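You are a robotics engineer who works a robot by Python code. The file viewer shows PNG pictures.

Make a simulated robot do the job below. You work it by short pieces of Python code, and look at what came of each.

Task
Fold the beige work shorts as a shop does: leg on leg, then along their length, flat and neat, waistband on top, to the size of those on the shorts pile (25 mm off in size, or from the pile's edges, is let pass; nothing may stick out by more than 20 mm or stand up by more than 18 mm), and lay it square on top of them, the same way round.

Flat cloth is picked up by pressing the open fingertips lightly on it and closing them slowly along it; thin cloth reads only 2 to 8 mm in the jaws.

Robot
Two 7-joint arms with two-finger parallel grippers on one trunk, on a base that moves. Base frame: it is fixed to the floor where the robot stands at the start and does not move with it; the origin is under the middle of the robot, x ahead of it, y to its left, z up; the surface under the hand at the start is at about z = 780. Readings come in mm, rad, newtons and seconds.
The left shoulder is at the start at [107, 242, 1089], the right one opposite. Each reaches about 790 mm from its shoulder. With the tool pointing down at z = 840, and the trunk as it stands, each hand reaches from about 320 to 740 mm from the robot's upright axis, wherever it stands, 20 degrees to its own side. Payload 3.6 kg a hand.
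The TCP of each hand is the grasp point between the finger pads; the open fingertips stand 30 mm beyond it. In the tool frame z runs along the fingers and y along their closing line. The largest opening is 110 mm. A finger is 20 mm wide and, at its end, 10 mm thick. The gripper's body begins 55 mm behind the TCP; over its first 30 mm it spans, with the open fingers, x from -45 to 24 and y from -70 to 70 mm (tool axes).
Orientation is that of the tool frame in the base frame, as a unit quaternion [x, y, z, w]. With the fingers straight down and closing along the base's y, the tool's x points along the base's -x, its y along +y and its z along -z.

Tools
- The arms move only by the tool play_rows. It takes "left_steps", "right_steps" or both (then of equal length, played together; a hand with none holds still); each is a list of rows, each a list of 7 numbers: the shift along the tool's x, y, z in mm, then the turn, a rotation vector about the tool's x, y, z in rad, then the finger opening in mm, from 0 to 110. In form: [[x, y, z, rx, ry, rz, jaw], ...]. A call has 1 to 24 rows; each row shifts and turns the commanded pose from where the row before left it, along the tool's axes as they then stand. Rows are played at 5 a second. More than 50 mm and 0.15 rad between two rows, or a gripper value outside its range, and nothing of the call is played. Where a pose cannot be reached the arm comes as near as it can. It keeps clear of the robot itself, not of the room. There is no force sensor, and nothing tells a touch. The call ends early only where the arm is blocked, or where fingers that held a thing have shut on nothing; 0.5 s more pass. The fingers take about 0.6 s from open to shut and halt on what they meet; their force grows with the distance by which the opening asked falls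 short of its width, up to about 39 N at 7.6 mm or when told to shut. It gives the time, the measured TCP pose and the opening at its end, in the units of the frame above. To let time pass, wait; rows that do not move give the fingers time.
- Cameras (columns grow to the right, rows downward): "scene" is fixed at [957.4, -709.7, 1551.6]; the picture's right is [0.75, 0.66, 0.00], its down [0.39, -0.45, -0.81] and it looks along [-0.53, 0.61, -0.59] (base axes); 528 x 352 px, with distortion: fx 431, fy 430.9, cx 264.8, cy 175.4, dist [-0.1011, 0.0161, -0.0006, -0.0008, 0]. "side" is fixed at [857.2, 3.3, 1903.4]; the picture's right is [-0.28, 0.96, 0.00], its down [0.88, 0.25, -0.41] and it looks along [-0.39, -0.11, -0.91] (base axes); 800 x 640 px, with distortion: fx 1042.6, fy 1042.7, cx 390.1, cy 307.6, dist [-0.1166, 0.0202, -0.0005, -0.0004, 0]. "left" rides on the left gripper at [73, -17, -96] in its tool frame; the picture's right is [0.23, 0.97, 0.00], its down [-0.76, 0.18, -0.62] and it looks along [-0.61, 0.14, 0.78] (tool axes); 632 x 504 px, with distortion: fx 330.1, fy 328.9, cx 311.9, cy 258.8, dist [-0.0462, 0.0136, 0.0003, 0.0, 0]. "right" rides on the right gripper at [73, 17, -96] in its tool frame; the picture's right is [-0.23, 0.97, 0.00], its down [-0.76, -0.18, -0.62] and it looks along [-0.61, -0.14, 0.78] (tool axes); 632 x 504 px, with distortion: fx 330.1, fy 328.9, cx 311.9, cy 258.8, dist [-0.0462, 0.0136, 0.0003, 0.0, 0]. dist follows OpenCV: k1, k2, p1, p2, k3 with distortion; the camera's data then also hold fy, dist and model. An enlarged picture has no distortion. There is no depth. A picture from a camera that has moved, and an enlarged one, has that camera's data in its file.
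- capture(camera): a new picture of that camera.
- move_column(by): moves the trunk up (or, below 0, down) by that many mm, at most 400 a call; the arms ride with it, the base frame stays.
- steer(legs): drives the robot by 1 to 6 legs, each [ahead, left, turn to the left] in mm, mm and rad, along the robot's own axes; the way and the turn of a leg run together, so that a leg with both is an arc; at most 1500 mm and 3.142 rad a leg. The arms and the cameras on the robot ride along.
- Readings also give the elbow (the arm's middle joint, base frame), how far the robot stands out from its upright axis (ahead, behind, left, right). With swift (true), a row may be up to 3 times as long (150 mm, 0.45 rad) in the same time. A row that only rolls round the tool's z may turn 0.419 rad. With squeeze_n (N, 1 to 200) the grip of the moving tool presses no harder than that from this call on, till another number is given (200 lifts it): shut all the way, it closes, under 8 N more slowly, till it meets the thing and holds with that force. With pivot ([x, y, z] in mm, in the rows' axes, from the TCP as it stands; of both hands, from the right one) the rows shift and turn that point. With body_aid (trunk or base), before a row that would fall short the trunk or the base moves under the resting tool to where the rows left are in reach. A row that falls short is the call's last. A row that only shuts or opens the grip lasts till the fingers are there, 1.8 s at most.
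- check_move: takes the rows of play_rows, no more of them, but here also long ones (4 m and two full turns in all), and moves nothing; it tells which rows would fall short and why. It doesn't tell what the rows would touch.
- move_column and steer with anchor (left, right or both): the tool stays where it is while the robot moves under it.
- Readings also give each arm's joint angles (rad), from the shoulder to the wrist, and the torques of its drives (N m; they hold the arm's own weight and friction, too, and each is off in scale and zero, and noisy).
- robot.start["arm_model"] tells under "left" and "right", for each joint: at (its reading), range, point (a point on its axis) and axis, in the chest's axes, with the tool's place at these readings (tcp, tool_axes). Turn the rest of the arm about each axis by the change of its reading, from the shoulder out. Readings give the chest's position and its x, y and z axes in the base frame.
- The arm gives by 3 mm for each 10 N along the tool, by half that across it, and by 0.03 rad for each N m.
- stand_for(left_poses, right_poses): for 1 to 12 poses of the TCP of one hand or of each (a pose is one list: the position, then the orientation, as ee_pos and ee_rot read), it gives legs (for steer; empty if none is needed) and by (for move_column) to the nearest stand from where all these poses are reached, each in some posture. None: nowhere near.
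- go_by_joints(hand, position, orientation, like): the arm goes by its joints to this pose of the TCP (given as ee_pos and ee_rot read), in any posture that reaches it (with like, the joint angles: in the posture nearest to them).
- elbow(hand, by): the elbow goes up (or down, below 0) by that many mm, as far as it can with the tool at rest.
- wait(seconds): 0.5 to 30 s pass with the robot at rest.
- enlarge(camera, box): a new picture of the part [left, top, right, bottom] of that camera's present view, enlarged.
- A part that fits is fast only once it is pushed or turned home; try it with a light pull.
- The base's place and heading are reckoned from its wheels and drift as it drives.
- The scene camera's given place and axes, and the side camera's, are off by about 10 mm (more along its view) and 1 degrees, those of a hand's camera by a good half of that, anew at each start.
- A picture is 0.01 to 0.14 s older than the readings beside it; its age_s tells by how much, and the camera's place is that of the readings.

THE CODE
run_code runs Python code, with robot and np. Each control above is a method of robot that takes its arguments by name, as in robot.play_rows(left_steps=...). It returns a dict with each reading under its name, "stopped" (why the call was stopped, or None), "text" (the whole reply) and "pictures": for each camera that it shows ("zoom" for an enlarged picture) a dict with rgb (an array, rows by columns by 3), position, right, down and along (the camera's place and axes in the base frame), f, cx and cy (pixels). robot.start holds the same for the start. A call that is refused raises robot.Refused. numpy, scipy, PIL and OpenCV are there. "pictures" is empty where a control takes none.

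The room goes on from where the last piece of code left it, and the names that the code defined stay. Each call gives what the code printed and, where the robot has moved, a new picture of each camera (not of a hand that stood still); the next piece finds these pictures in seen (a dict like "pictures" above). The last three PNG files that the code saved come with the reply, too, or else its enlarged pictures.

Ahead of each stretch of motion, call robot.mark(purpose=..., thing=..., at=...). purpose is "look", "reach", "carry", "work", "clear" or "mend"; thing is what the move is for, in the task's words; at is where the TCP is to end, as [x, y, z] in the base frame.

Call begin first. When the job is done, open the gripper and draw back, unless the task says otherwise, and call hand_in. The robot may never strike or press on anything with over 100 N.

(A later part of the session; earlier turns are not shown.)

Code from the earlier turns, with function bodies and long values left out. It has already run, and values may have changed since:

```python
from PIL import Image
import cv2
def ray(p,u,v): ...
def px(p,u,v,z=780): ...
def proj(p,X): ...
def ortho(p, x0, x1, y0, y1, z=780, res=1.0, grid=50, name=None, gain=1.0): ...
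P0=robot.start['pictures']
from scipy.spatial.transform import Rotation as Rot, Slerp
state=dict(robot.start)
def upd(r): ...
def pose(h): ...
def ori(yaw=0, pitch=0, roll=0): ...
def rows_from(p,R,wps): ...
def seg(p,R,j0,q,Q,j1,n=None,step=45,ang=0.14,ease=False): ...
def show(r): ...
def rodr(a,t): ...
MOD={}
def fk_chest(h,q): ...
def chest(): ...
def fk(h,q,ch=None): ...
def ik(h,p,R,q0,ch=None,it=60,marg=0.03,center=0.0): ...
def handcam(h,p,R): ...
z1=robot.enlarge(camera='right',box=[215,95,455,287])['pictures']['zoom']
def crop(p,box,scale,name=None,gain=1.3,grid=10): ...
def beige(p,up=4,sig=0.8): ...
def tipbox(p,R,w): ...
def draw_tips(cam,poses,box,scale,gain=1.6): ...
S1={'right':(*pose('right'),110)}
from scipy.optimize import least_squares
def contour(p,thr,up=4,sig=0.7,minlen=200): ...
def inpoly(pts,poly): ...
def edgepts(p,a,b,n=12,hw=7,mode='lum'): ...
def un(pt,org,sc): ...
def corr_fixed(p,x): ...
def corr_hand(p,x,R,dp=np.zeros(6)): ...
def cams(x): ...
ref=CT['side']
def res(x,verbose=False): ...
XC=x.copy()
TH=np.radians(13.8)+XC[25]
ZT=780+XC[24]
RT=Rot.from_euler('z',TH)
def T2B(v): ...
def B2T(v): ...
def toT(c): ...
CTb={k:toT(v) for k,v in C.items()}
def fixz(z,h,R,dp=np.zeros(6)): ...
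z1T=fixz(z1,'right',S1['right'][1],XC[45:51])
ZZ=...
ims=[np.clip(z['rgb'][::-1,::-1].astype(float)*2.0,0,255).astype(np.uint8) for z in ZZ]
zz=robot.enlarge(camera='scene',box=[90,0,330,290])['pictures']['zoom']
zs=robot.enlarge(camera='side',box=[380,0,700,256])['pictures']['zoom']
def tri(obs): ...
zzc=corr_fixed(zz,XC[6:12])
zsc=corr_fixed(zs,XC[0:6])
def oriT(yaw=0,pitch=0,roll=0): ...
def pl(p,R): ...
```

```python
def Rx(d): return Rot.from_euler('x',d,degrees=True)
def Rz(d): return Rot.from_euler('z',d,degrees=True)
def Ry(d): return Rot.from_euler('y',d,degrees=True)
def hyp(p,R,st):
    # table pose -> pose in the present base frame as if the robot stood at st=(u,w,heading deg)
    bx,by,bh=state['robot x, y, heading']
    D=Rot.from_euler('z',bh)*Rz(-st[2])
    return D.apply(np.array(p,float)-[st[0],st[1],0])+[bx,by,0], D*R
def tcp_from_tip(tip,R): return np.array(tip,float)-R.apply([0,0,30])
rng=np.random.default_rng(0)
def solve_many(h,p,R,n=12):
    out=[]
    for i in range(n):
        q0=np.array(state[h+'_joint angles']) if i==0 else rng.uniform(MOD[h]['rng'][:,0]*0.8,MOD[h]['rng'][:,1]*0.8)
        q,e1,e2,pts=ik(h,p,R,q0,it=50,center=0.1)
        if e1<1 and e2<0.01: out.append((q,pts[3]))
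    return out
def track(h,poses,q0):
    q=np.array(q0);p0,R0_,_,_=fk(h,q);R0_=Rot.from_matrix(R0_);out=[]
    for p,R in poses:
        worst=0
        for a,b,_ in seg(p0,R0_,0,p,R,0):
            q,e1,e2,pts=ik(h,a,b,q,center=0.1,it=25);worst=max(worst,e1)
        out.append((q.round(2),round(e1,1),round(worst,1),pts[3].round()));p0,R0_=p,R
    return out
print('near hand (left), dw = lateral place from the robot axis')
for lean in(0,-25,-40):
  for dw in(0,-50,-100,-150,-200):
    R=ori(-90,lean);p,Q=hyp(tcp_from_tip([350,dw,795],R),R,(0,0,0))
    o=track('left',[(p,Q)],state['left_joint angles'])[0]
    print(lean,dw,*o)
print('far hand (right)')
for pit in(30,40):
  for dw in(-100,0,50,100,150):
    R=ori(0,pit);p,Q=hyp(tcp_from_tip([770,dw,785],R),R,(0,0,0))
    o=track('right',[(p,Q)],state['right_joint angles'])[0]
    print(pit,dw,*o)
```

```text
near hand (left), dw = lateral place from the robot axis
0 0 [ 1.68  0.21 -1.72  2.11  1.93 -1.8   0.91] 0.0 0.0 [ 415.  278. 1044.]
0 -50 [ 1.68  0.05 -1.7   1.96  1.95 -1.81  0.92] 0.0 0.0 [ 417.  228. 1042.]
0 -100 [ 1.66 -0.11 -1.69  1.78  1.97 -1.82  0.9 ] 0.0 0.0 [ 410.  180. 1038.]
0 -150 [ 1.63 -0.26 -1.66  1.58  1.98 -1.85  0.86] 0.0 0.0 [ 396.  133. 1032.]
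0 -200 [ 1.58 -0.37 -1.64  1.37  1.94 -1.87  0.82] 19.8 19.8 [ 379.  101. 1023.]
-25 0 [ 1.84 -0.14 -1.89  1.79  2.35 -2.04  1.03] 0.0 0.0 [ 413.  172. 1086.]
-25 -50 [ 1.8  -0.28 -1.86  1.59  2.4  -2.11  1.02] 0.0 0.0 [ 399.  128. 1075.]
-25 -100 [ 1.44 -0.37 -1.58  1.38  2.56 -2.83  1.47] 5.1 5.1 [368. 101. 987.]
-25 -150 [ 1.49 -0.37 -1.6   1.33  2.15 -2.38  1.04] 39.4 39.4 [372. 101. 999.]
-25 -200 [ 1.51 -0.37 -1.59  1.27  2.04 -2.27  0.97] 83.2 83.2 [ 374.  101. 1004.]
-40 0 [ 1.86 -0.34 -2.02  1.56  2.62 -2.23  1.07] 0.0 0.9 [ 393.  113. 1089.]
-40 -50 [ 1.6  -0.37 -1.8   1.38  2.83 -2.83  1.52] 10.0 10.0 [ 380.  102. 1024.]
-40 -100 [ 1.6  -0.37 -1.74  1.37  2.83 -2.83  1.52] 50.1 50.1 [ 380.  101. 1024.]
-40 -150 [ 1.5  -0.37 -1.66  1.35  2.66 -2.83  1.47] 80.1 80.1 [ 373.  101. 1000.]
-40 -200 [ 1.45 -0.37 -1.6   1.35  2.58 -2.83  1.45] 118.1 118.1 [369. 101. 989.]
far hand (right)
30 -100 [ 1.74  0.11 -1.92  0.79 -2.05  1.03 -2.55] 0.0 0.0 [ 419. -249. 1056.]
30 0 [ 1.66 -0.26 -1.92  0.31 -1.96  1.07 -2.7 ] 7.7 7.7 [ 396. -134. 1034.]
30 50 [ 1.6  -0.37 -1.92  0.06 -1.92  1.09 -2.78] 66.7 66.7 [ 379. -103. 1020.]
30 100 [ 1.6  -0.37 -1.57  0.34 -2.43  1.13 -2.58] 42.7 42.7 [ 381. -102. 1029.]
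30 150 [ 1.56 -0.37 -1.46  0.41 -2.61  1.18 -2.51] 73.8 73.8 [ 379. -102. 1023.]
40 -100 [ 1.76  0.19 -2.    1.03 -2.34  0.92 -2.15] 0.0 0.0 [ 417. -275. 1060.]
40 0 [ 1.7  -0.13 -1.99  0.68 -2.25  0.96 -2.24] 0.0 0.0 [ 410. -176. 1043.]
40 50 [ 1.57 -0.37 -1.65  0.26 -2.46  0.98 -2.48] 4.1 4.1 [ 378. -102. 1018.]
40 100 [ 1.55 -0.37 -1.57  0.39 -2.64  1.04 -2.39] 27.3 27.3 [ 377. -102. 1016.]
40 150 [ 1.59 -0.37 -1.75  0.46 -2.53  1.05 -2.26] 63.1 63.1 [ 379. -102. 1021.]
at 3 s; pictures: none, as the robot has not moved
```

```python
WC=-239.
def Rnear(lean,yaw=0): return Rz(yaw)*Rx(lean)*ori(-90)
def Rfar(yaw,pit,roll): return Rx(roll)*ori(180+yaw,-pit)
def PT(u,s,z,R): return tcp_from_tip([u,WC-s,ZT+z],R),R
st0=(5,-62,-5)
nearA=[PT(377,-297,70,Rnear(-35)),PT(377,-297,5,Rnear(-35)),PT(377,-265,120,Rnear(-22)),PT(377,-177,205,Rnear(0,-5))]
farA=[PT(765,-165,70,Rfar(6,40,0)),PT(765,-165,6,Rfar(6,40,0)),PT(765,-158,50,Rfar(4,40,5)),PT(765,-140,90,Rfar(0,40,12))]
D=np.degrees(2*np.arctan(37/388));print(D)
cu=765+140/np.tan(np.radians(D/2))
def ride(p): 
    c=np.array([cu,WC,0]);return Rz(D).apply(np.array(p,float)-c)+c
e=ride([st0[0],st0[1],0]);st1=(e[0],e[1],st0[2]+D);print('end stand',st1)
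nearB=[PT(377,240,140,Rnear(18,3)),PT(377,277,20,Rnear(33))]
farB=[PT(765,158,50,Rfar(8,40,22)),PT(765,165,15,Rfar(5,40,28))]
Ln=[hyp(p,R,st0) for p,R in nearA]+[hyp(p,R,st1) for p,R in nearB]
Rn=[hyp(p,R,st0) for p,R in farA]+[hyp(p,R,st1) for p,R in farB]
for (p,R),o in zip(Ln,track('left',Ln,state['left_joint angles'])): print('L',p.round(),*o)
mid=[(np.array([560,-400,1040.]),ori(40,0)*Rot.identity()),(np.array([600,-200,980.]),Rz(0)*ori(125,-10))]
for (p,R),o in zip(mid+Rn,track('right',mid+Rn,state['right_joint angles'])): print('R',p.round(),*o)
```

```text
10.894601249855956
end stand (np.float64(11.704732313890418), np.float64(-486.3090848051188), np.float64(5.894601249855956))
L [353. 168. 877.] [ 1.09  1.25 -1.04  2.48  1.88 -1.25 -0.03] 3.4 12.8 [ 208.  530. 1021.]
L [353. 168. 812.] [ 0.92  1.22 -1.11  2.42  1.64 -1.11 -0.13] 0.0 0.0 [199. 526. 996.]
L [356. 130. 930.] [ 1.48  0.93 -1.13  2.48  2.11 -1.74  0.56] 2.5 5.4 [ 307.  476. 1033.]
L [ 365.   31. 1017.] [ 2.13  0.34 -1.46  2.09  2.58 -1.96  0.84] 0.0 0.0 [ 395.  318. 1187.]
L [358. -41. 951.] [ 2.17 -0.1  -1.72  1.78  2.61 -2.    0.86] 0.0 0.0 [ 397.  181. 1192.]
L [353. -85. 828.] [ 1.57 -0.37 -1.71  1.4   2.7  -2.83  1.4 ] 2.3 2.3 [ 378.  101. 1018.]
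R [ 560. -400. 1040.] [ 2.74  0.84 -2.54  2.02 -1.83  1.29 -2.97] 111.6 111.6 [ 258. -464. 1251.]
R [ 600. -200.  980.] [ 2.78 -0.02 -2.54  2.24 -2.07  0.67 -2.97] 176.7 176.7 [ 305. -219. 1331.]
R [733.  49. 875.] [ 2.76 -0.37 -2.54  1.81 -2.83  0.22 -2.97] 224.7 224.7 [ 294. -113. 1306.]
R [733.  49. 811.] [ 2.65 -0.37 -2.54  1.79 -2.83  0.29 -2.97] 241.0 241.0 [ 316. -113. 1285.]
R [734.  41. 855.] [ 2.68 -0.37 -2.54  1.8  -2.83  0.34 -2.97] 223.7 223.7 [ 310. -113. 1291.]
R [736.  22. 895.] [ 2.69 -0.37 -2.54  1.82 -2.83  0.46 -2.97] 211.8 217.2 [ 308. -113. 1293.]
R [733.   1. 853.] [ 1.66 -0.19 -2.54  0.06 -2.83 -0.9  -2.97] 47.8 47.8 [ 404. -168. 1020.]
R [732.  -7. 817.] [ 1.59 -0.18 -2.54  0.06 -2.83 -0.77 -2.97] 45.8 45.8 [ 398. -169.  998.]
at 3 s; pictures: none, as the robot has not moved
```

```python
mid=[(np.array([620,-300,1000.]),ori(-100,0))]
for (p,R),o in zip(mid+Rn,track('right',mid+Rn,state['right_joint angles'])): print('R',p.round(),*o)
# the robot's own check, from a pose next to the present one
def chk(h,poses,jaw=44):
    p,R=pose(h)
    return robot.check_move(**{h+'_steps':rows_from(p,R,[(a,b,jaw) for a,b in poses])})['text'].split('\nat ')[0]
print(chk('right',mid+Rn))
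print(chk('left',Ln))
```

```text
R [ 620. -300. 1000.] [ 2.14  0.68 -1.8   1.22 -1.99  2.   -1.54] 0.0 0.0 [ 356. -417. 1165.]
R [733.  49. 875.] [ 1.76 -0.12 -1.76  0.78 -2.32  1.07  0.65] 0.0 0.0 [ 413. -178. 1067.]
R [733.  49. 811.] [ 1.65 -0.18 -1.84  0.64 -2.28  0.92  0.69] 0.0 0.0 [ 404. -159. 1032.]
R [734.  41. 855.] [ 1.75 -0.07 -1.83  0.82 -2.25  0.95  0.79] 0.0 0.0 [ 415. -191. 1061.]
R [736.  22. 895.] [ 1.83  0.04 -1.8   0.96 -2.2   0.96  0.89] 0.0 0.0 [ 420. -226. 1086.]
R [733.   1. 853.] [ 1.73  0.16 -1.8   1.1  -2.38  0.76  1.23] 0.0 0.0 [ 418. -264. 1055.]
R [732.  -7. 817.] [ 1.63  0.19 -1.77  1.08 -2.46  0.66  1.38] 0.0 0.0 [ 412. -273. 1025.]
every row is in reach
left hand would fall short: row 1, 2 (row 1: joint 4 at its end (1 is at the shoulder); short by 91.0 mm and 0.611 rad; another posture of the arm reaches the last pose; with body_aid the robot looks for a place from which the rows are in reach)
at 3 s; pictures: scene, side
```

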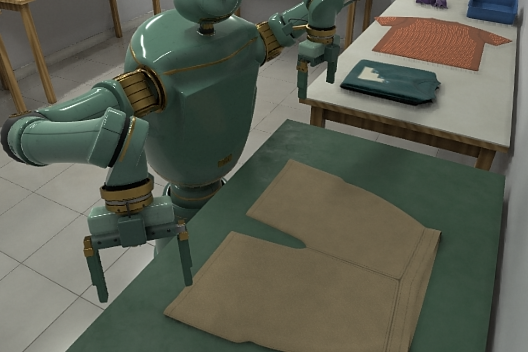

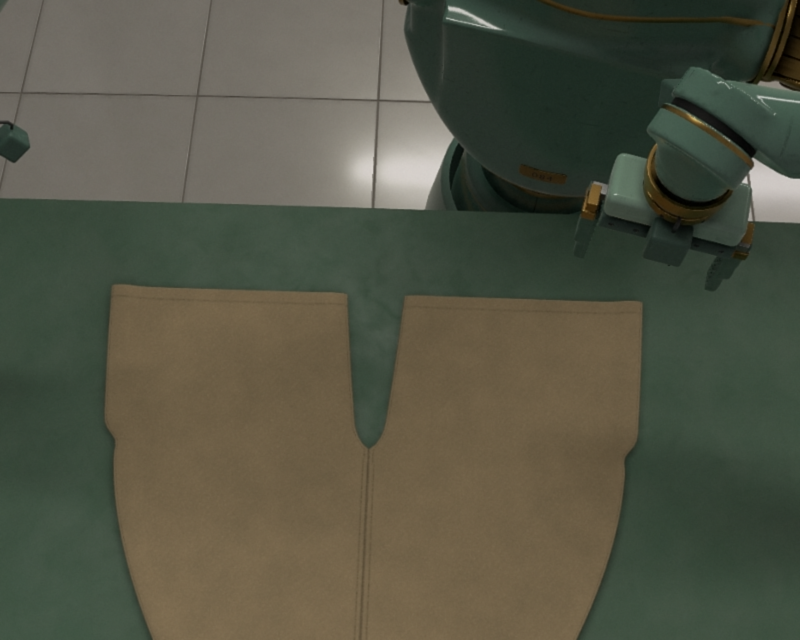

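```python
def plan_fold(st0,lean0=-30,lean1=33,verbose=True):
    nearA=[PT(400,-290,80,Rnear(lean0)),PT(377,-297,5,Rnear(lean0)),PT(377,-285,70,Rnear(lean0+4)),PT(377,-250,140,Rnear(lean0+12)),PT(377,-177,205,Rnear(0,-5))]
    farA=[PT(765,-165,80,Rfar(6,40,0)),PT(765,-165,6,Rfar(6,40,0)),PT(765,-158,50,Rfar(4,40,5)),PT(765,-140,90,Rfar(0,40,12))]
    e=ride([st0[0],st0[1],0]);st1=(e[0],e[1],st0[2]+D)
    nearB=[PT(377,240,140,Rnear(18,3)),PT(377,277,20,Rnear(lean1))]
    farB=[PT(765,158,50,Rfar(8,40,22)),PT(765,165,15,Rfar(5,40,28))]
    Ln=[hyp(p,R,st0) for p,R in nearA]+[hyp(p,R,st1) for p,R in nearB]
    Rn=[hyp(p,R,st0) for p,R in farA]+[hyp(p,R,st1) for p,R in farB]
    print(st0,np.round(st1))
    for (p,R),o in zip(Ln,track('left',Ln,state['left_joint angles'])): 
        if verbose: print(' L',p.round(),*o)
    for (p,R),o in list(zip(mid+Rn,track('right',mid+Rn,state['right_joint angles'])))[2:3]: 
        if verbose: print(' R',p.round(),*o)
    print(chk('left',Ln));print(chk('right',mid+Rn))
    return Ln,Rn
for st in[(-5,-110,-2),(-5,-140,0),(-10,-100,-3)]:
    plan_fold(st)
```

```text
(-5, -110, -2) [  11. -535.    9.]
 L [393. 189. 888.] [ 1.42  1.23 -1.27  2.34  2.04 -1.34 -0.11] 0.0 0.0 [ 231.  526. 1047.]
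 L [370. 195. 813.] [ 1.2   1.26 -1.33  2.35  1.77 -1.15 -0.22] 0.0 0.0 [ 211.  530. 1024.]
 L [370. 181. 879.] [ 1.39  1.2  -1.27  2.43  1.96 -1.41  0.04] 0.0 0.0 [ 237.  523. 1041.]
 L [371. 142. 951.] [ 1.73  0.95 -1.3   2.41  2.23 -1.71  0.45] 0.0 0.0 [ 310.  480. 1080.]
 L [ 374.   60. 1017.] [ 2.18  0.44 -1.51  2.12  2.58 -1.92  0.69] 0.0 0.0 [ 382.  349. 1195.]
 L [364. -11. 951.] [ 2.2  -0.01 -1.75  1.88  2.58 -1.96  0.78] 0.0 0.0 [ 398.  208. 1201.]
 L [356. -55. 828.] [ 1.9  -0.37 -1.96  1.53  2.49 -2.14  0.87] 0.0 0.0 [ 389.  104. 1101.]
 R [743.  59. 811.] [ 1.59 -0.37 -1.78  0.25 -2.2   0.88  0.51] 0.5 0.5 [ 379. -102. 1021.]
every row is in reach
every row is in reach
(-5, -140, 0) [  17. -565.   11.]
 L [399. 205. 888.] [ 1.41  1.26 -1.26  2.3   2.11 -1.37 -0.22] 0.0 0.0 [ 223.  530. 1050.]
 L [376. 212. 813.] [ 1.2   1.29 -1.32  2.3   1.85 -1.17 -0.35] 0.0 0.0 [ 204.  533. 1030.]
 L [376. 198. 879.] [ 1.39  1.25 -1.26  2.39  2.02 -1.42 -0.08] 0.0 0.0 [ 225.  528. 1045.]
 L [376. 159. 951.] [ 1.71  1.01 -1.28  2.4   2.27 -1.73  0.35] 0.0 0.0 [ 296.  491. 1078.]
 L [ 376.   77. 1017.] [ 2.17  0.5  -1.51  2.15  2.59 -1.94  0.63] 0.0 0.0 [ 376.  366. 1191.]
 L [363.   6. 951.] [ 2.21  0.04 -1.75  1.94  2.56 -1.95  0.75] 0.0 0.0 [ 398.  225. 1204.]
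 L [354. -37. 828.] [ 1.94 -0.33 -1.99  1.63  2.45 -2.07  0.83] 0.0 0.0 [ 393.  115. 1113.]
 R [745.  63. 811.] [ 1.57 -0.37 -1.62  0.27 -2.41  0.93  0.55] 4.6 4.6 [ 378. -102. 1020.]
every row is in reach
right hand would fall short: row 3 (row 3: joint 2 at its end (1 is at the shoulder); short by 13.0 mm and 0.0 rad; another posture of the arm reaches the last pose; with body_aid the robot looks for a place from which the rows are in reach)
(-10, -100, -3) [   4. -526.    8.]
 L [395. 186. 888.] [ 1.42  1.22 -1.27  2.34  2.03 -1.34 -0.09] 0.0 0.0 [ 234.  525. 1046.]
 L [372. 192. 813.] [ 1.2   1.25 -1.33  2.35  1.75 -1.15 -0.19] 0.0 0.0 [ 214.  528. 1022.]
 L [372. 178. 879.] [ 1.4   1.19 -1.27  2.43  1.95 -1.41  0.07] 0.0 0.0 [ 240.  521. 1040.]
 L [374. 139. 951.] [ 1.74  0.94 -1.31  2.41  2.22 -1.71  0.47] 0.0 0.0 [ 314.  477. 1080.]
 L [ 379.   57. 1017.] [ 2.17  0.43 -1.52  2.1   2.57 -1.92  0.7 ] 0.0 0.0 [ 383.  346. 1194.]
 L [369. -15. 951.] [ 2.19 -0.02 -1.75  1.85  2.58 -1.97  0.78] 0.0 0.0 [ 398.  206. 1199.]
 L [363. -58. 828.] [ 1.88 -0.37 -1.96  1.49  2.49 -2.16  0.87] 0.0 0.0 [ 389.  104. 1097.]
 R [748.  62. 811.] [ 1.58 -0.37 -1.67  0.24 -2.28  0.88  0.47] 4.3 4.3 [ 379. -102. 1021.]
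every row is in reach
right hand would fall short: row 3 (row 3: joint 2 at its end (1 is at the shoulder); short by 13.0 mm and 0.0 rad; another posture of the arm reaches the last pose; with body_aid the robot looks for a place from which the rows are in reach)
at 3 s; pictures: scene, side
```

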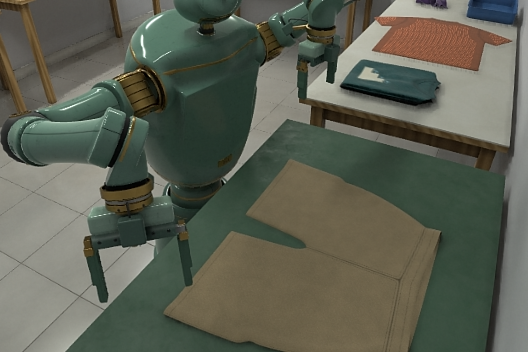

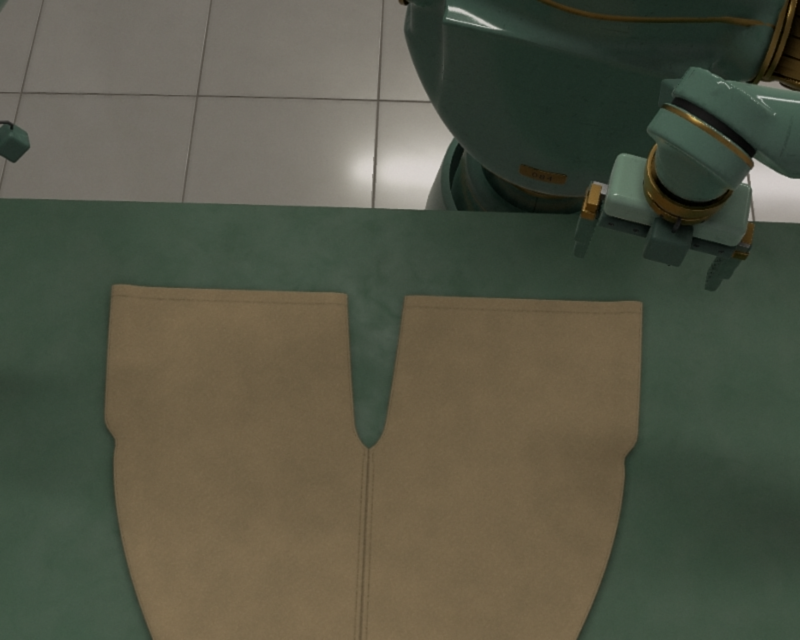

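```python
def leg_to(st):
    bx,by,bh=state['robot x, y, heading']
    tgt=T2B([st[0],st[1],0])[:2];dh=TH+np.radians(st[2])-bh
    d=tgt-[bx,by];a=-(bh+dh/2)
    v=np.array([np.cos(a)*d[0]-np.sin(a)*d[1],np.sin(a)*d[0]+np.cos(a)*d[1]])/np.sinc(dh/2/np.pi)
    return [float(v[0]),float(v[1]),float(dh)]
def stand():
    bx,by,bh=state['robot x, y, heading'];p=B2T([bx,by,0]);return np.round([p[0],p[1],np.degrees(bh-TH)],1)
leg=leg_to((2,-92,-2));print(leg)
robot.mark(purpose='reach',thing='beige work shorts',at=[float(v) for v in T2B([355,58,812])])
r=upd(robot.steer(legs=[leg]));show(r);print(stand());print(r['text'])
```

```text
[20.876549321061663, -90.39420229703285, 0.21291921351074894]
stopped None
  t 4.6
  left_ee_pos [393.8, 104.7, 1098.0]
  left_ee_rot [-0.104, 0.995, 0.001, -0.003]
  left_width 110.0
  right_ee_pos [694.4, -487.4, 1080.7]
  right_ee_rot [0.179, 0.961, -0.036, 0.206]
  right_width 110.0
  left_elbow [257.9, 360.1, 1271.0]
  right_elbow [362.0, -551.0, 1162.0]
  robot x, y, heading [29.7, -89.7, 0.21]
  chest position [117.9, -69.4, 1093.9]
  trunk travel left (down, up) [-207.0, 556.0]
[  6.8 -94.2  -2.2]
t: 4.6
left_ee_pos: [393.8, 104.7, 1098.0]
left_ee_rot: [-0.104, 0.995, 0.001, -0.003]
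left_width: 110.0
left_joint angles: [2.548, 0.585, -1.717, 2.004, 2.854, -1.916, 1.988]
left_joint torques: [14.5, -0.74, 3.86, -2.32, 0.04, -0.01, -0.04]
left_elbow: [257.9, 360.1, 1271.0]
right_ee_pos: [694.4, -487.4, 1080.7]
right_ee_rot: [0.179, 0.961, -0.036, 0.206]
right_width: 110.0
right_joint angles: [2.423, 1.197, -1.855, 1.435, -2.313, 1.918, -2.997]
right_joint torques: [11.73, -6.83, 6.68, -1.24, -0.19, -0.44, -0.1]
right_elbow: [362.0, -551.0, 1162.0]
trunk travel left (down, up): [-207.0, 556.0]
robot x, y, heading: [29.7, -89.7, 0.21]
stands out: [610.0, 290.0, 450.0, 600.0]
chest position: [117.9, -69.4, 1093.9]
chest axes: [[0.9486, 0.2022, -0.2436], [-0.2083, 0.9781, 0.0006], [0.2384, 0.0502, 0.9699]]
at 5 s; pictures: scene, right, left, side
```

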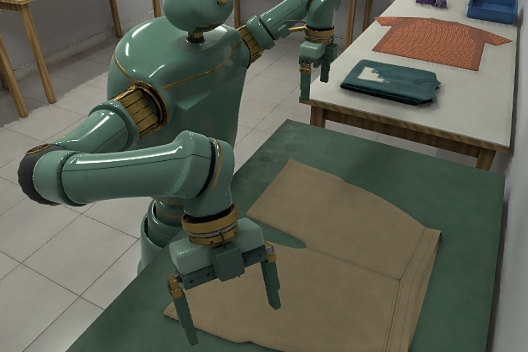

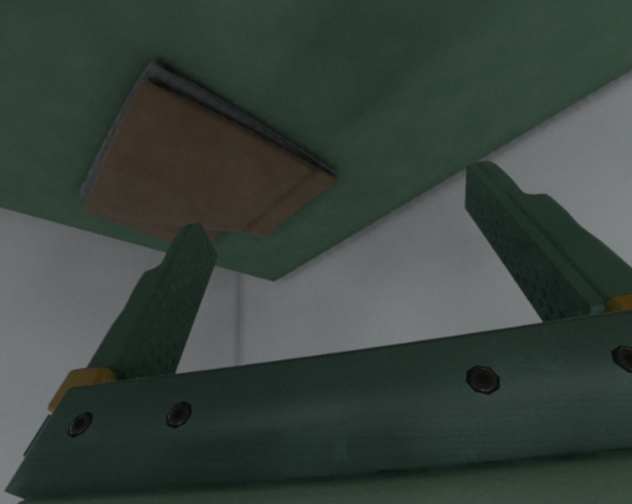

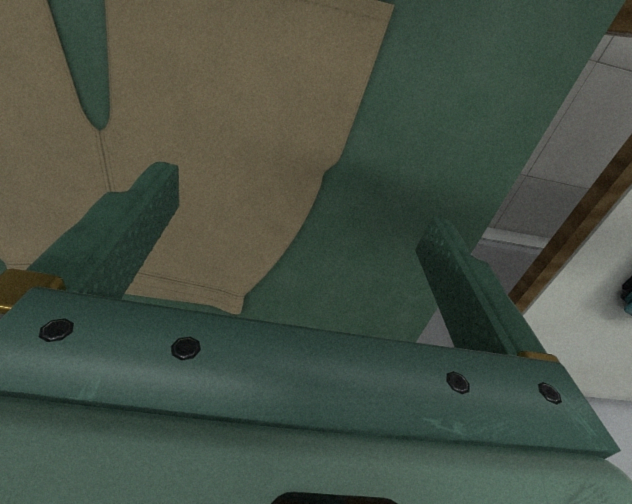

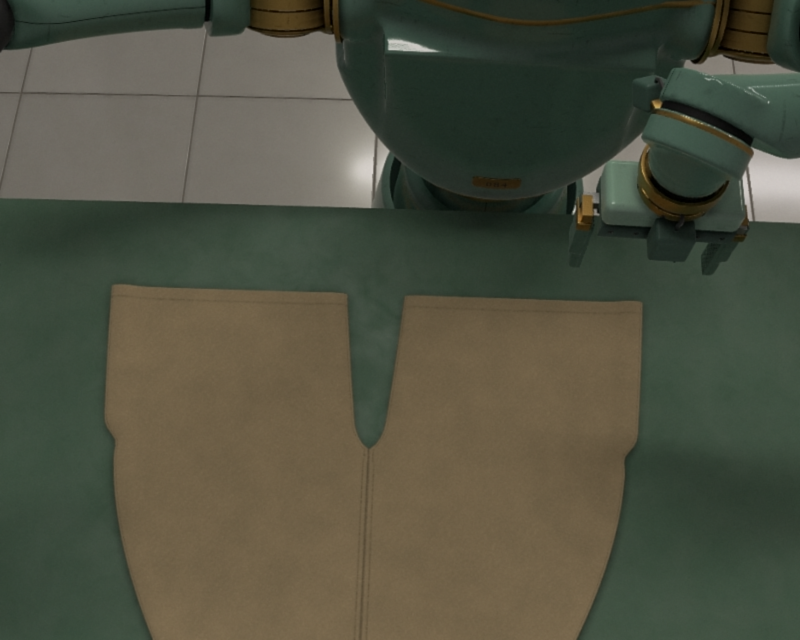

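```python
P2=dict(seen);S2={h:(*pose(h),110) for h in('left','right')}
z2=robot.enlarge(camera='right',box=[70,50,350,274])['pictures']['zoom']
im=np.clip(z2['rgb'].astype(float)*2.2,0,255).astype(np.uint8)
Image.fromarray(im[::-1,::-1]).resize((1264,1008),Image.LANCZOS).save('a.png')
zs2=robot.enlarge(camera='side',box=[440,140,760,300])['pictures']['zoom']
zs2c=corr_fixed(zs2,XC[0:6])
Image.fromarray(draw_tips(zs2c,[S2['left']],[0,0,800,640],1,1.9)).save('b.png')
l2=fixz(P2['left'],'left',S2['left'][1])
im=ortho(l2,280,860,-300,130,z=ZT+3,res=0.6,gain=1.4)
REF=px(CTb['side'],ref[:,0],ref[:,1],ZT+3)
def overlay(im,pts,x1,y1,res,col=(255,0,0)):
    for X in pts:
        r_,c_=int(round((x1-X[0])/res)),int(round((y1-X[1])/res))
        if 0<=r_<im.shape[0] and 0<=c_<im.shape[1]: im[r_,c_]=col
    return im
Image.fromarray(overlay(im,REF[::4],860,130,0.6)).save('c.png')
```

```text
at 5 s; pictures: a.png, b.png, c.png
```

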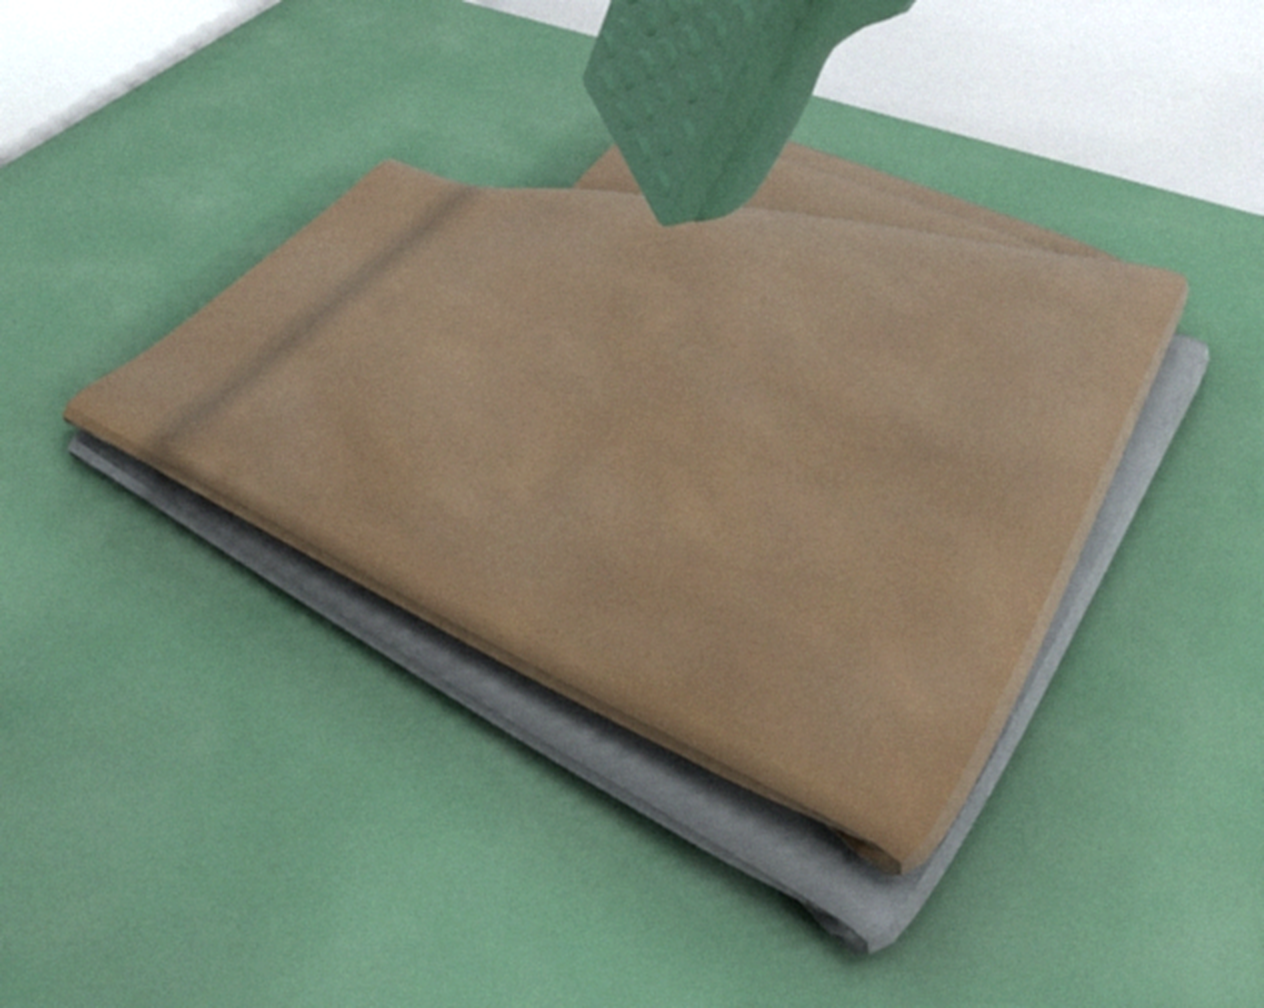

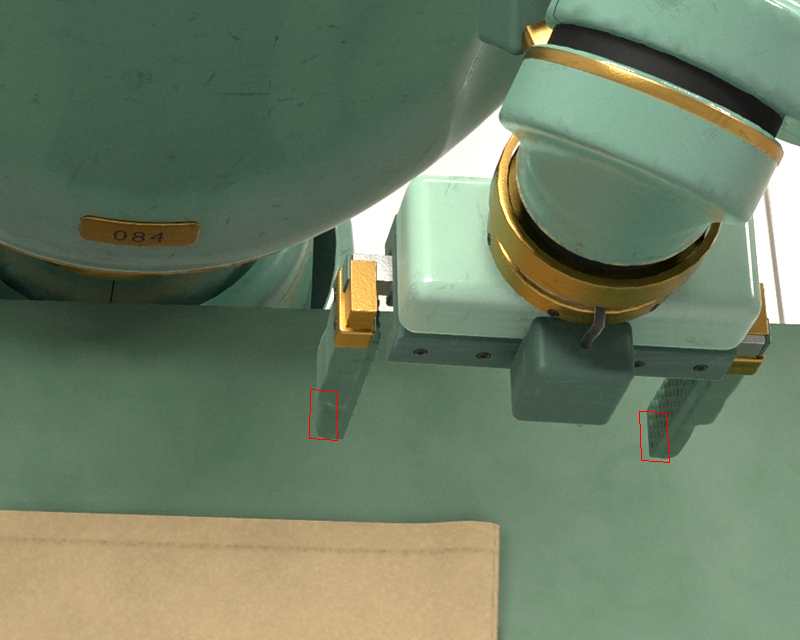

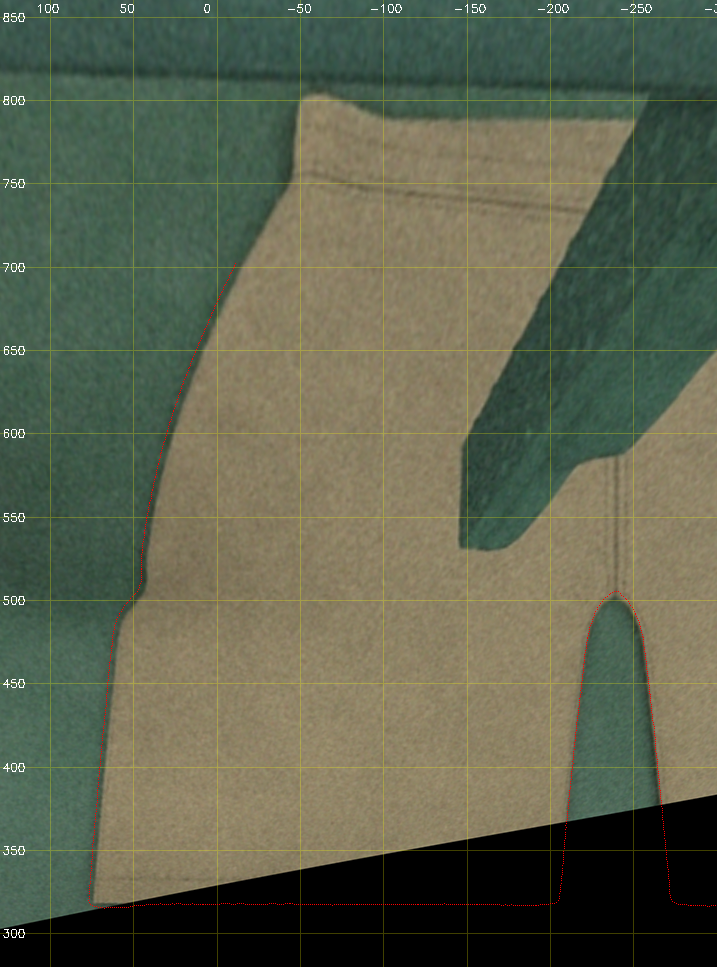

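```python
def fl(pt): return (631-((pt[0]+.5)/2-.5),503-((pt[1]+.5)/2-.5))
A={'wl':((52,502),(65,416)),'wr':((438,205),(386,159)),'fl':((807,775),(901,872)),'fr':((1178,228),(1187,281)),'gfl':((790,855),(869,952)),'gfr':((1199,297),(1209,355)),'gwl':((65,540),(68,451))}
E2=[('far',edgepts(P2['right'],(278,280),(460,175),8)),('far',edgepts(P2['right'],(490,156),(628,71),6)),('right',edgepts(P2['right'],(3,209),(155,249),8)),('right',edgepts(P2['right'],(220,266),(272,280),4))]
def r2(d):
    dp=XC[45:51]+d
    c=fixz(P2['right'],'right',S2['right'][1],dp);zc=fixz(z2,'right',S2['right'][1],dp)
    e=[d[:2]/3,d[2:3]/0.7,d[3:5]/0.001,d[5:]/0.004]
    for n,pts in E2:
        X=px(c,pts[:,0],pts[:,1],ZT);e.append((X[:,0]-950-XC[27])/2 if n=='far' else (X[:,1]+1180-XC[29])/2)
    for k,(a,b) in A.items():
        X,_=tri([(z1T,fl(a)),(zc,fl(b))]);e.append((proj(zc,X)-fl(b))/0.7)
    return np.concatenate(e)
s2=least_squares(r2,np.zeros(6),x_scale=[1,1,1,.001,.001,.001]);print(s2.x,np.abs(s2.fun).max())
z2T=fixz(z2,'right',S2['right'][1],XC[45:51]+s2.x)
for k,(a,b) in A.items():
    X,e=tri([(z1T,fl(a)),(z2T,fl(b))]);print(k,(X-[0,0,ZT]).round(1),e)
for pt in[(767,125),(715,135)]:
    print([px(z1T,*fl(pt),ZT+h).round() for h in(15,20,25)])
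```

```text
[ 0.255  2.335  0.267 -0.001 -0.001  0.002] 1.0597453911001733
wl [ 765.1 -800.9   25.3] [np.float64(0.1), np.float64(0.2)]
wr [ 767.8 -990.3   26.3] [np.float64(0.1), np.float64(0.1)]
fl [ 505.1 -806.2   30.1] [np.float64(0.8), np.float64(0.8)]
fr [  502.  -1076.4    27.7] [np.float64(0.3), np.float64(0.4)]
gfl [ 505.9 -796.7   12.4] [np.float64(0.3), np.float64(0.2)]
gfr [  489.7 -1063.3    10.2] [np.float64(0.2), np.float64(0.2)]
gwl [ 766.9 -801.5    8.7] [np.float64(0.6), np.float64(0.6)]
[array([  691., -1114.,   797.]), array([  686., -1106.,   802.]), array([  681., -1098.,   807.])]
[array([  707., -1098.,   797.]), array([  702., -1090.,   802.]), array([  697., -1082.,   807.])]
at 5 s; pictures: none, as the robot has not moved
```

```python
from scipy.interpolate import PchipInterpolator, CubicSpline
from scipy.spatial.transform import RotationSpline
OFF={'left':np.zeros(3),'right':np.zeros(3)}   # told minus true, table frame
def TB(h,tip,R):
    # fingertip centre (u,w,height over table) and table orientation -> TCP pose in base frame
    t=np.array([tip[0],tip[1],ZT+tip[2]],float)+OFF[h]
    return T2B(tcp_from_tip(t,R)),RT*R
def tipT(h):
    p,R=pose(h);return B2T(p+R.apply([0,0,30]))-[0,0,ZT]-OFF[h]
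CMD={}
def path(h,keys,N,j0=None,ease=0.5,start=None):
    # keys: (t,pos,R,jaw) in base frame
    p,R=start or pose(h)
    j0=CMD.get(h+'j',state[h+'_width']) if j0 is None else j0
    ts=[0]+[k[0] for k in keys]
    P=np.array([p]+[k[1] for k in keys]);J=[j0]+[k[3] for k in keys]
    fp=CubicSpline(ts,P,bc_type='natural') if len(ts)>2 else (lambda t:P[0]+(P[1]-P[0])*t)
    Rs=Rot.concatenate([R]+[k[2] for k in keys])
    fr=RotationSpline(ts,Rs) if len(ts)>2 else Slerp(ts,Rs)
    out=[]
    for i in range(1,N+1):
        t=i/N;t=min(1,(1-ease)*t+ease*(0.5-0.5*np.cos(np.pi*t)))
        out.append((np.array(fp(t)),fr(t),float(np.interp(t,ts,J))))
    return out
def mk(W,start=None):
    a={}
    for h,w in W.items():
        p,R=(start or {}).get(h) or pose(h);rows=rows_from(p,R,w);A_=np.array(rows)
        print(h,len(rows),'max step',np.linalg.norm(A_[:,:3],axis=1).max().round(1),np.linalg.norm(A_[:,3:6],axis=1).max().round(3))
        a[h+'_steps']=rows
    return a
def check(a):
    t=robot.check_move(**a)['text'].split('\nat ')[0];print(t);return 'every row is in reach' in t and 'short' not in t
def play(a,W=None,**kw):
    r=upd(robot.play_rows(**a,**kw))
    for k,v in a.items(): CMD[k[:-6]+'j']=v[-1][6]
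    if W:
        for h in W: CMD[h]=W[h][-1][:2]
    print('stopped',r['stopped'],'t',r['t'],'chest',r['chest position'])
    for k in a:
        h=k[:-6];print(h,'tip',tipT(h).round(1),'width',r[h+'_width'],'q',r[h+'_joint angles'],'tau',r[h+'_joint torques'])
        if W: print('   off from aim',B2T(pose(h)[0]-W[h][-1][0]).round(1),(pose(h)[1]*W[h][-1][1].inv()).as_rotvec().round(3))
    return r
pL,RL=TB('left',[378,60,55],Rnear(-28))
pR,RR=TB('right',[752,-58,55],Rfar(8,42,0))
N=24
W={'left':path('left',[(0.5,*TB('left',[410,55,170],Rz(-42)*ori(0,0)*Rot.identity()*Rot.from_euler('y',0)),77),(1,pL,RL,44)],N),
   'right':path('right',[(0.5,*TB('right',[700,-340,190],Ry(-32)*ori(-105)),77),(1,pR,RR,44)],N)}
W['left']=path('left',[(0.5,*TB('left',[405,45,170],Rx(-13)*ori(-45)),77),(1,pL,RL,44)],N)
a=mk(W)
for h in W:
    for o in track(h,[(p,R) for p,R,_ in W[h]][3::4],state[h+'_joint angles']): print(h,*o)
ok=check(a)
```

```text
left 24 max step 13.2 0.086
right 24 max step 34.9 0.136
left [ 2.4   0.68 -1.62  2.1   2.73 -1.9   1.86] 0.0 0.0 [ 264.  386. 1233.]
left [ 2.21  0.81 -1.53  2.21  2.58 -1.85  1.58] 0.0 0.0 [ 257.  417. 1182.]
left [ 1.98  0.95 -1.45  2.32  2.39 -1.76  1.19] 0.0 0.0 [ 235.  444. 1127.]
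left [ 1.73  1.08 -1.38  2.41  2.16 -1.61  0.74] 0.0 0.0 [ 200.  463. 1080.]
left [ 1.51  1.18 -1.34  2.45  1.97 -1.43  0.3 ] 0.0 0.0 [ 164.  472. 1052.]
left [ 1.36  1.24 -1.32  2.45  1.88 -1.31 -0.02] 0.0 0.0 [ 143.  475. 1040.]
right [ 2.32  1.09 -1.81  1.48 -2.21  1.82 -2.49] 0.0 0.0 [ 389. -528. 1165.]
right [ 2.16  0.92 -1.69  1.52 -2.17  1.65 -1.75] 0.0 0.0 [ 431. -486. 1156.]
right [ 2.01  0.67 -1.65  1.49 -2.25  1.46 -0.9 ] 0.0 0.0 [ 474. -416. 1138.]
right [ 1.91  0.39 -1.7   1.35 -2.33  1.3  -0.13] 0.0 0.0 [ 498. -329. 1115.]
right [ 1.83  0.12 -1.76  1.13 -2.39  1.16  0.46] 0.0 0.0 [ 495. -244. 1087.]
right [ 1.76 -0.12 -1.84  0.86 -2.37  1.04  0.82] 0.0 0.0 [ 472. -176. 1065.]
every row is in reach
at 5 s; pictures: scene, side
```

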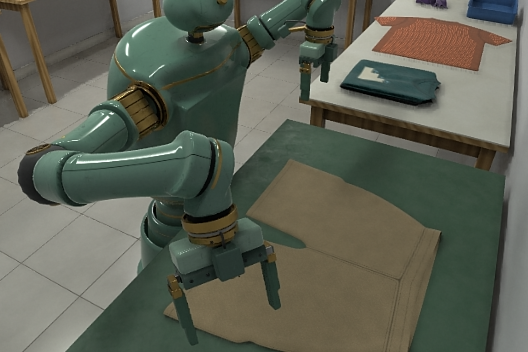

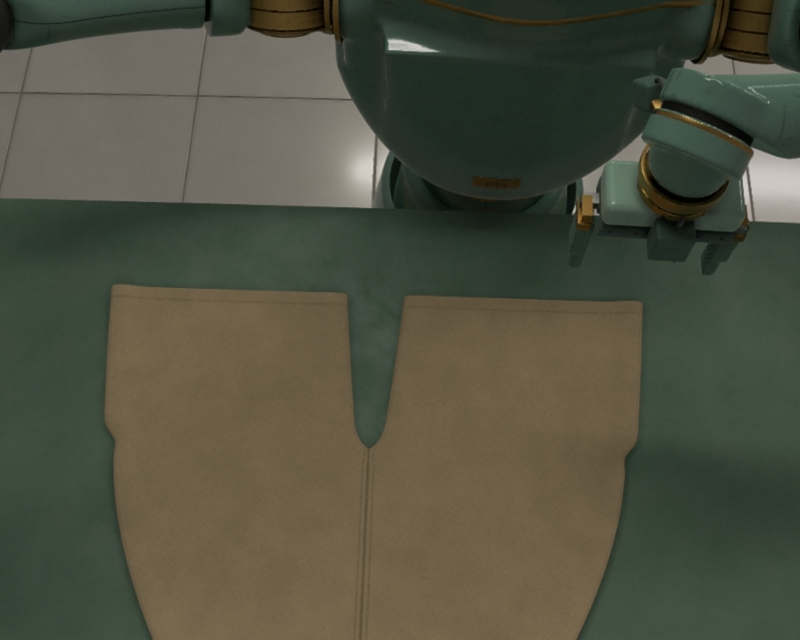

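```python
robot.mark(purpose='reach',thing='beige work shorts (left hem corner and left waist corner)',at=[float(v) for v in pL])
r=play(a,W)
```

```text
stopped None t 10.2 chest [117.6, -68.9, 1093.9]
left tip [377.9  61.3  54.7] width 43.0 q [1.419, 1.243, -1.382, 2.449, 1.88, -1.281, -0.026] tau [10.76, 4.36, 3.65, 2.49, 0.05, 0.31, -0.02]
   off from aim [-0.1  1.3 -0.3] [0.001 0.002 0.   ]
right tip [752.3 -57.7  54.7] width 43.6 q [1.682, -0.099, -1.67, 0.864, -2.55, 1.124, 0.735] tau [19.1, -0.61, 4.76, -0.15, -0.45, -0.49, -0.06]
   off from aim [ 0.2  0.3 -0.3] [-0.002 -0.003  0.001]
at 10 s; pictures: scene, right, left, side
```

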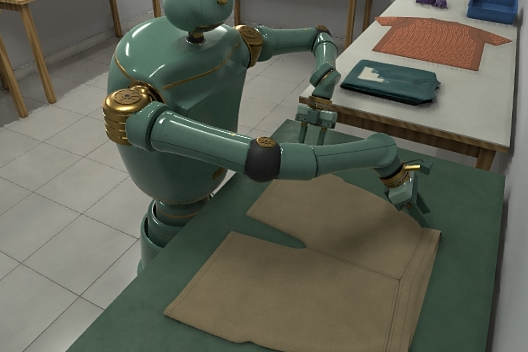

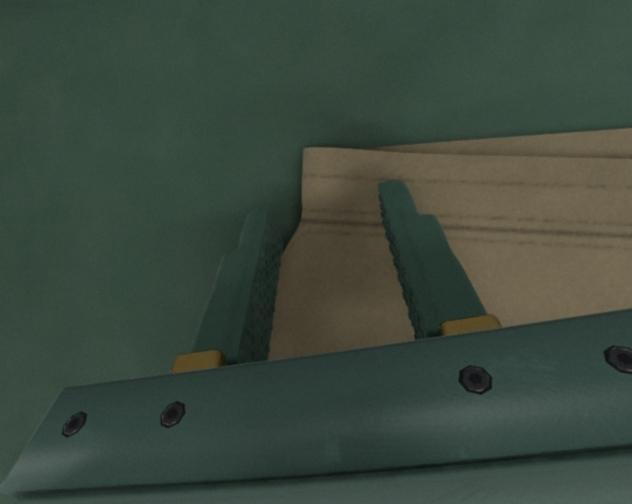

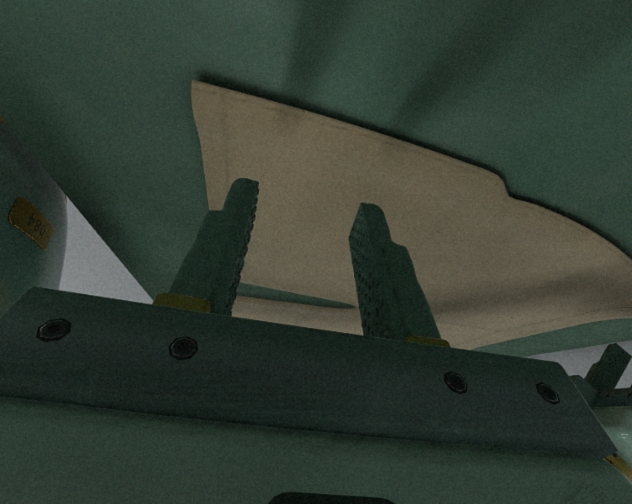

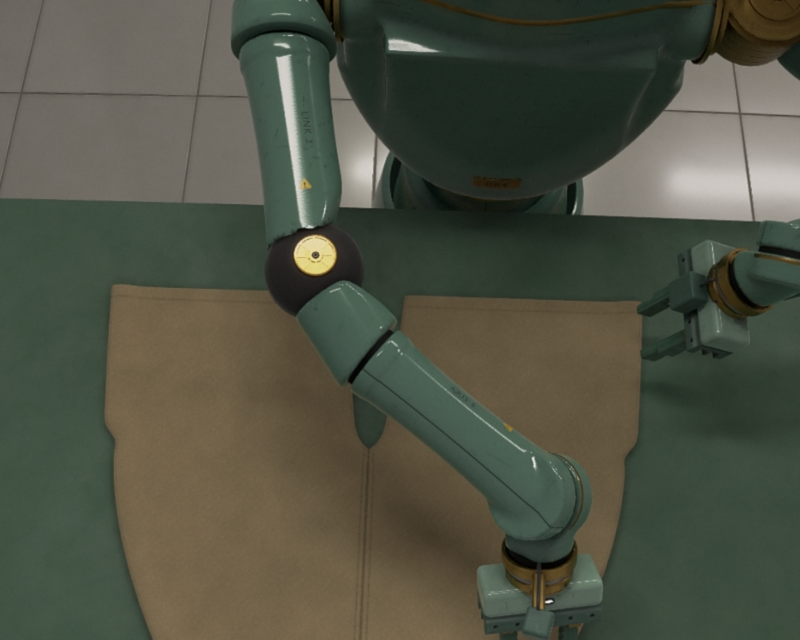

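```python
P3=dict(seen);S3={h:(*pose(h),state[h+'_width']) for h in('left','right')}
l3=fixz(P3['left'],'left',S3['left'][1]);r3=fixz(P3['right'],'right',S3['right'][1])
im=ortho(l3,290,560,-100,110,z=ZT+4,res=0.3,gain=2.0,grid=10)
Image.fromarray(overlay(im,REF,560,110,0.3)).save('a.png')
im=ortho(r3,660,830,-250,10,z=ZT+4,res=0.25,gain=1.7,grid=10)
Image.fromarray(overlay(im,REF,830,10,0.25)).save('b.png')
def TS(S): return (B2T(S[0]),RT.inv()*S[1],S[2])
zs=toT(corr_fixed(robot.enlarge(camera='side',box=[600,260,760,388])['pictures']['zoom'],XC[0:6]))
zc=toT(corr_fixed(robot.enlarge(camera='scene',box=[380,180,470,240])['pictures']['zoom'],XC[6:12]))
i1=draw_tips(zs,[TS(S3['left'])],[0,0,800,640],1,1.9);i2=draw_tips(zc,[TS(S3['right'])],[0,0,528,352],1.5,1.9)
Image.fromarray(np.vstack([i1[:,:792],i2])).save('c.png')
```

```text
at 10 s; pictures: a.png, b.png, c.png
```

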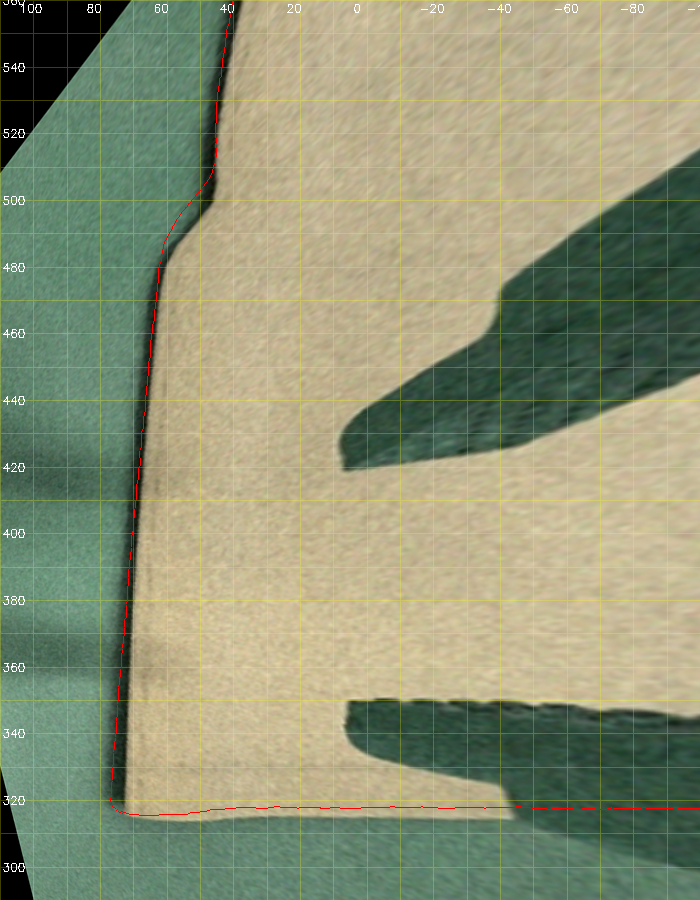

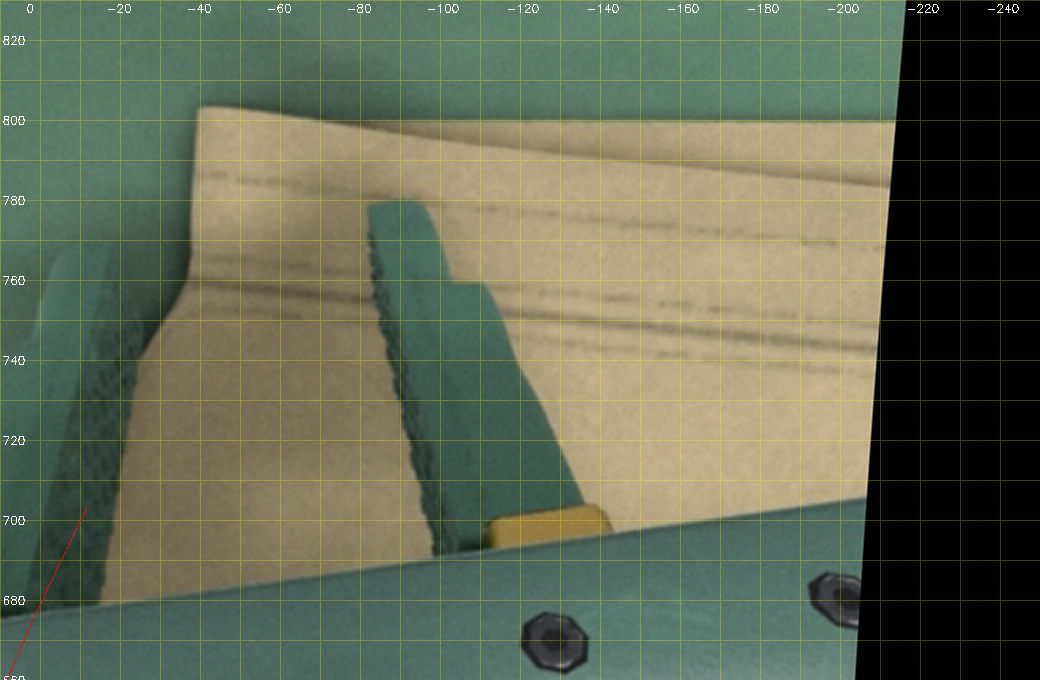

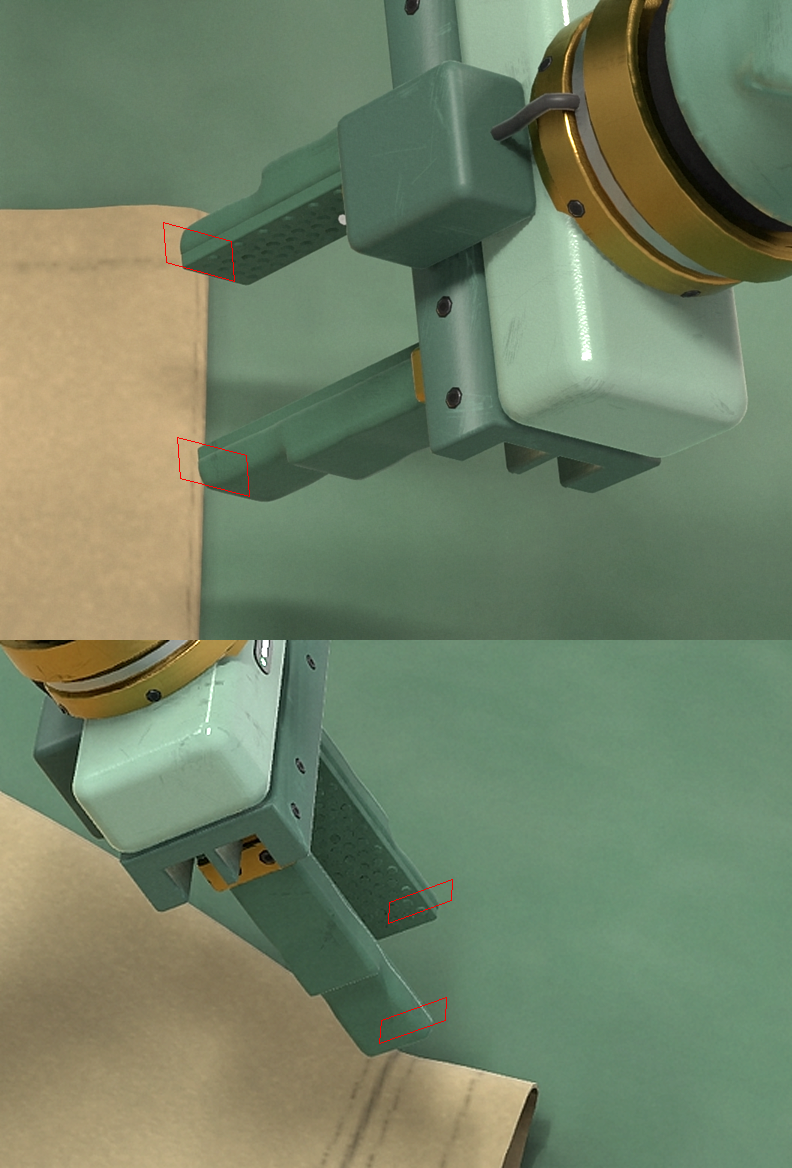

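```python
zc2=toT(corr_fixed(robot.enlarge(camera='scene',box=[370,222,458,281])['pictures']['zoom'],XC[6:12]))
zr=fixz(robot.enlarge(camera='right',box=[280,60,632,340])['pictures']['zoom'],'right',S3['right'][1])
a_=ortho(zc2,720,815,-230,-20,z=ZT+4,res=0.2,gain=1.7,grid=0);b_=ortho(zr,720,815,-230,-20,z=ZT+4,res=0.2,gain=1.9,grid=0)
def enh(i):
    g=cv2.cvtColor(i,cv2.COLOR_RGB2GRAY).astype(np.float32);g=cv2.GaussianBlur(g,(0,0),2)/(cv2.GaussianBlur(g,(0,0),20)+1)
    return np.clip((g-1)*900+150,0,255).astype(np.uint8)
Image.fromarray(np.vstack([enh(a_),enh(b_)])).save('a.png')
```

```text
at 10 s; pictures: a.png
```

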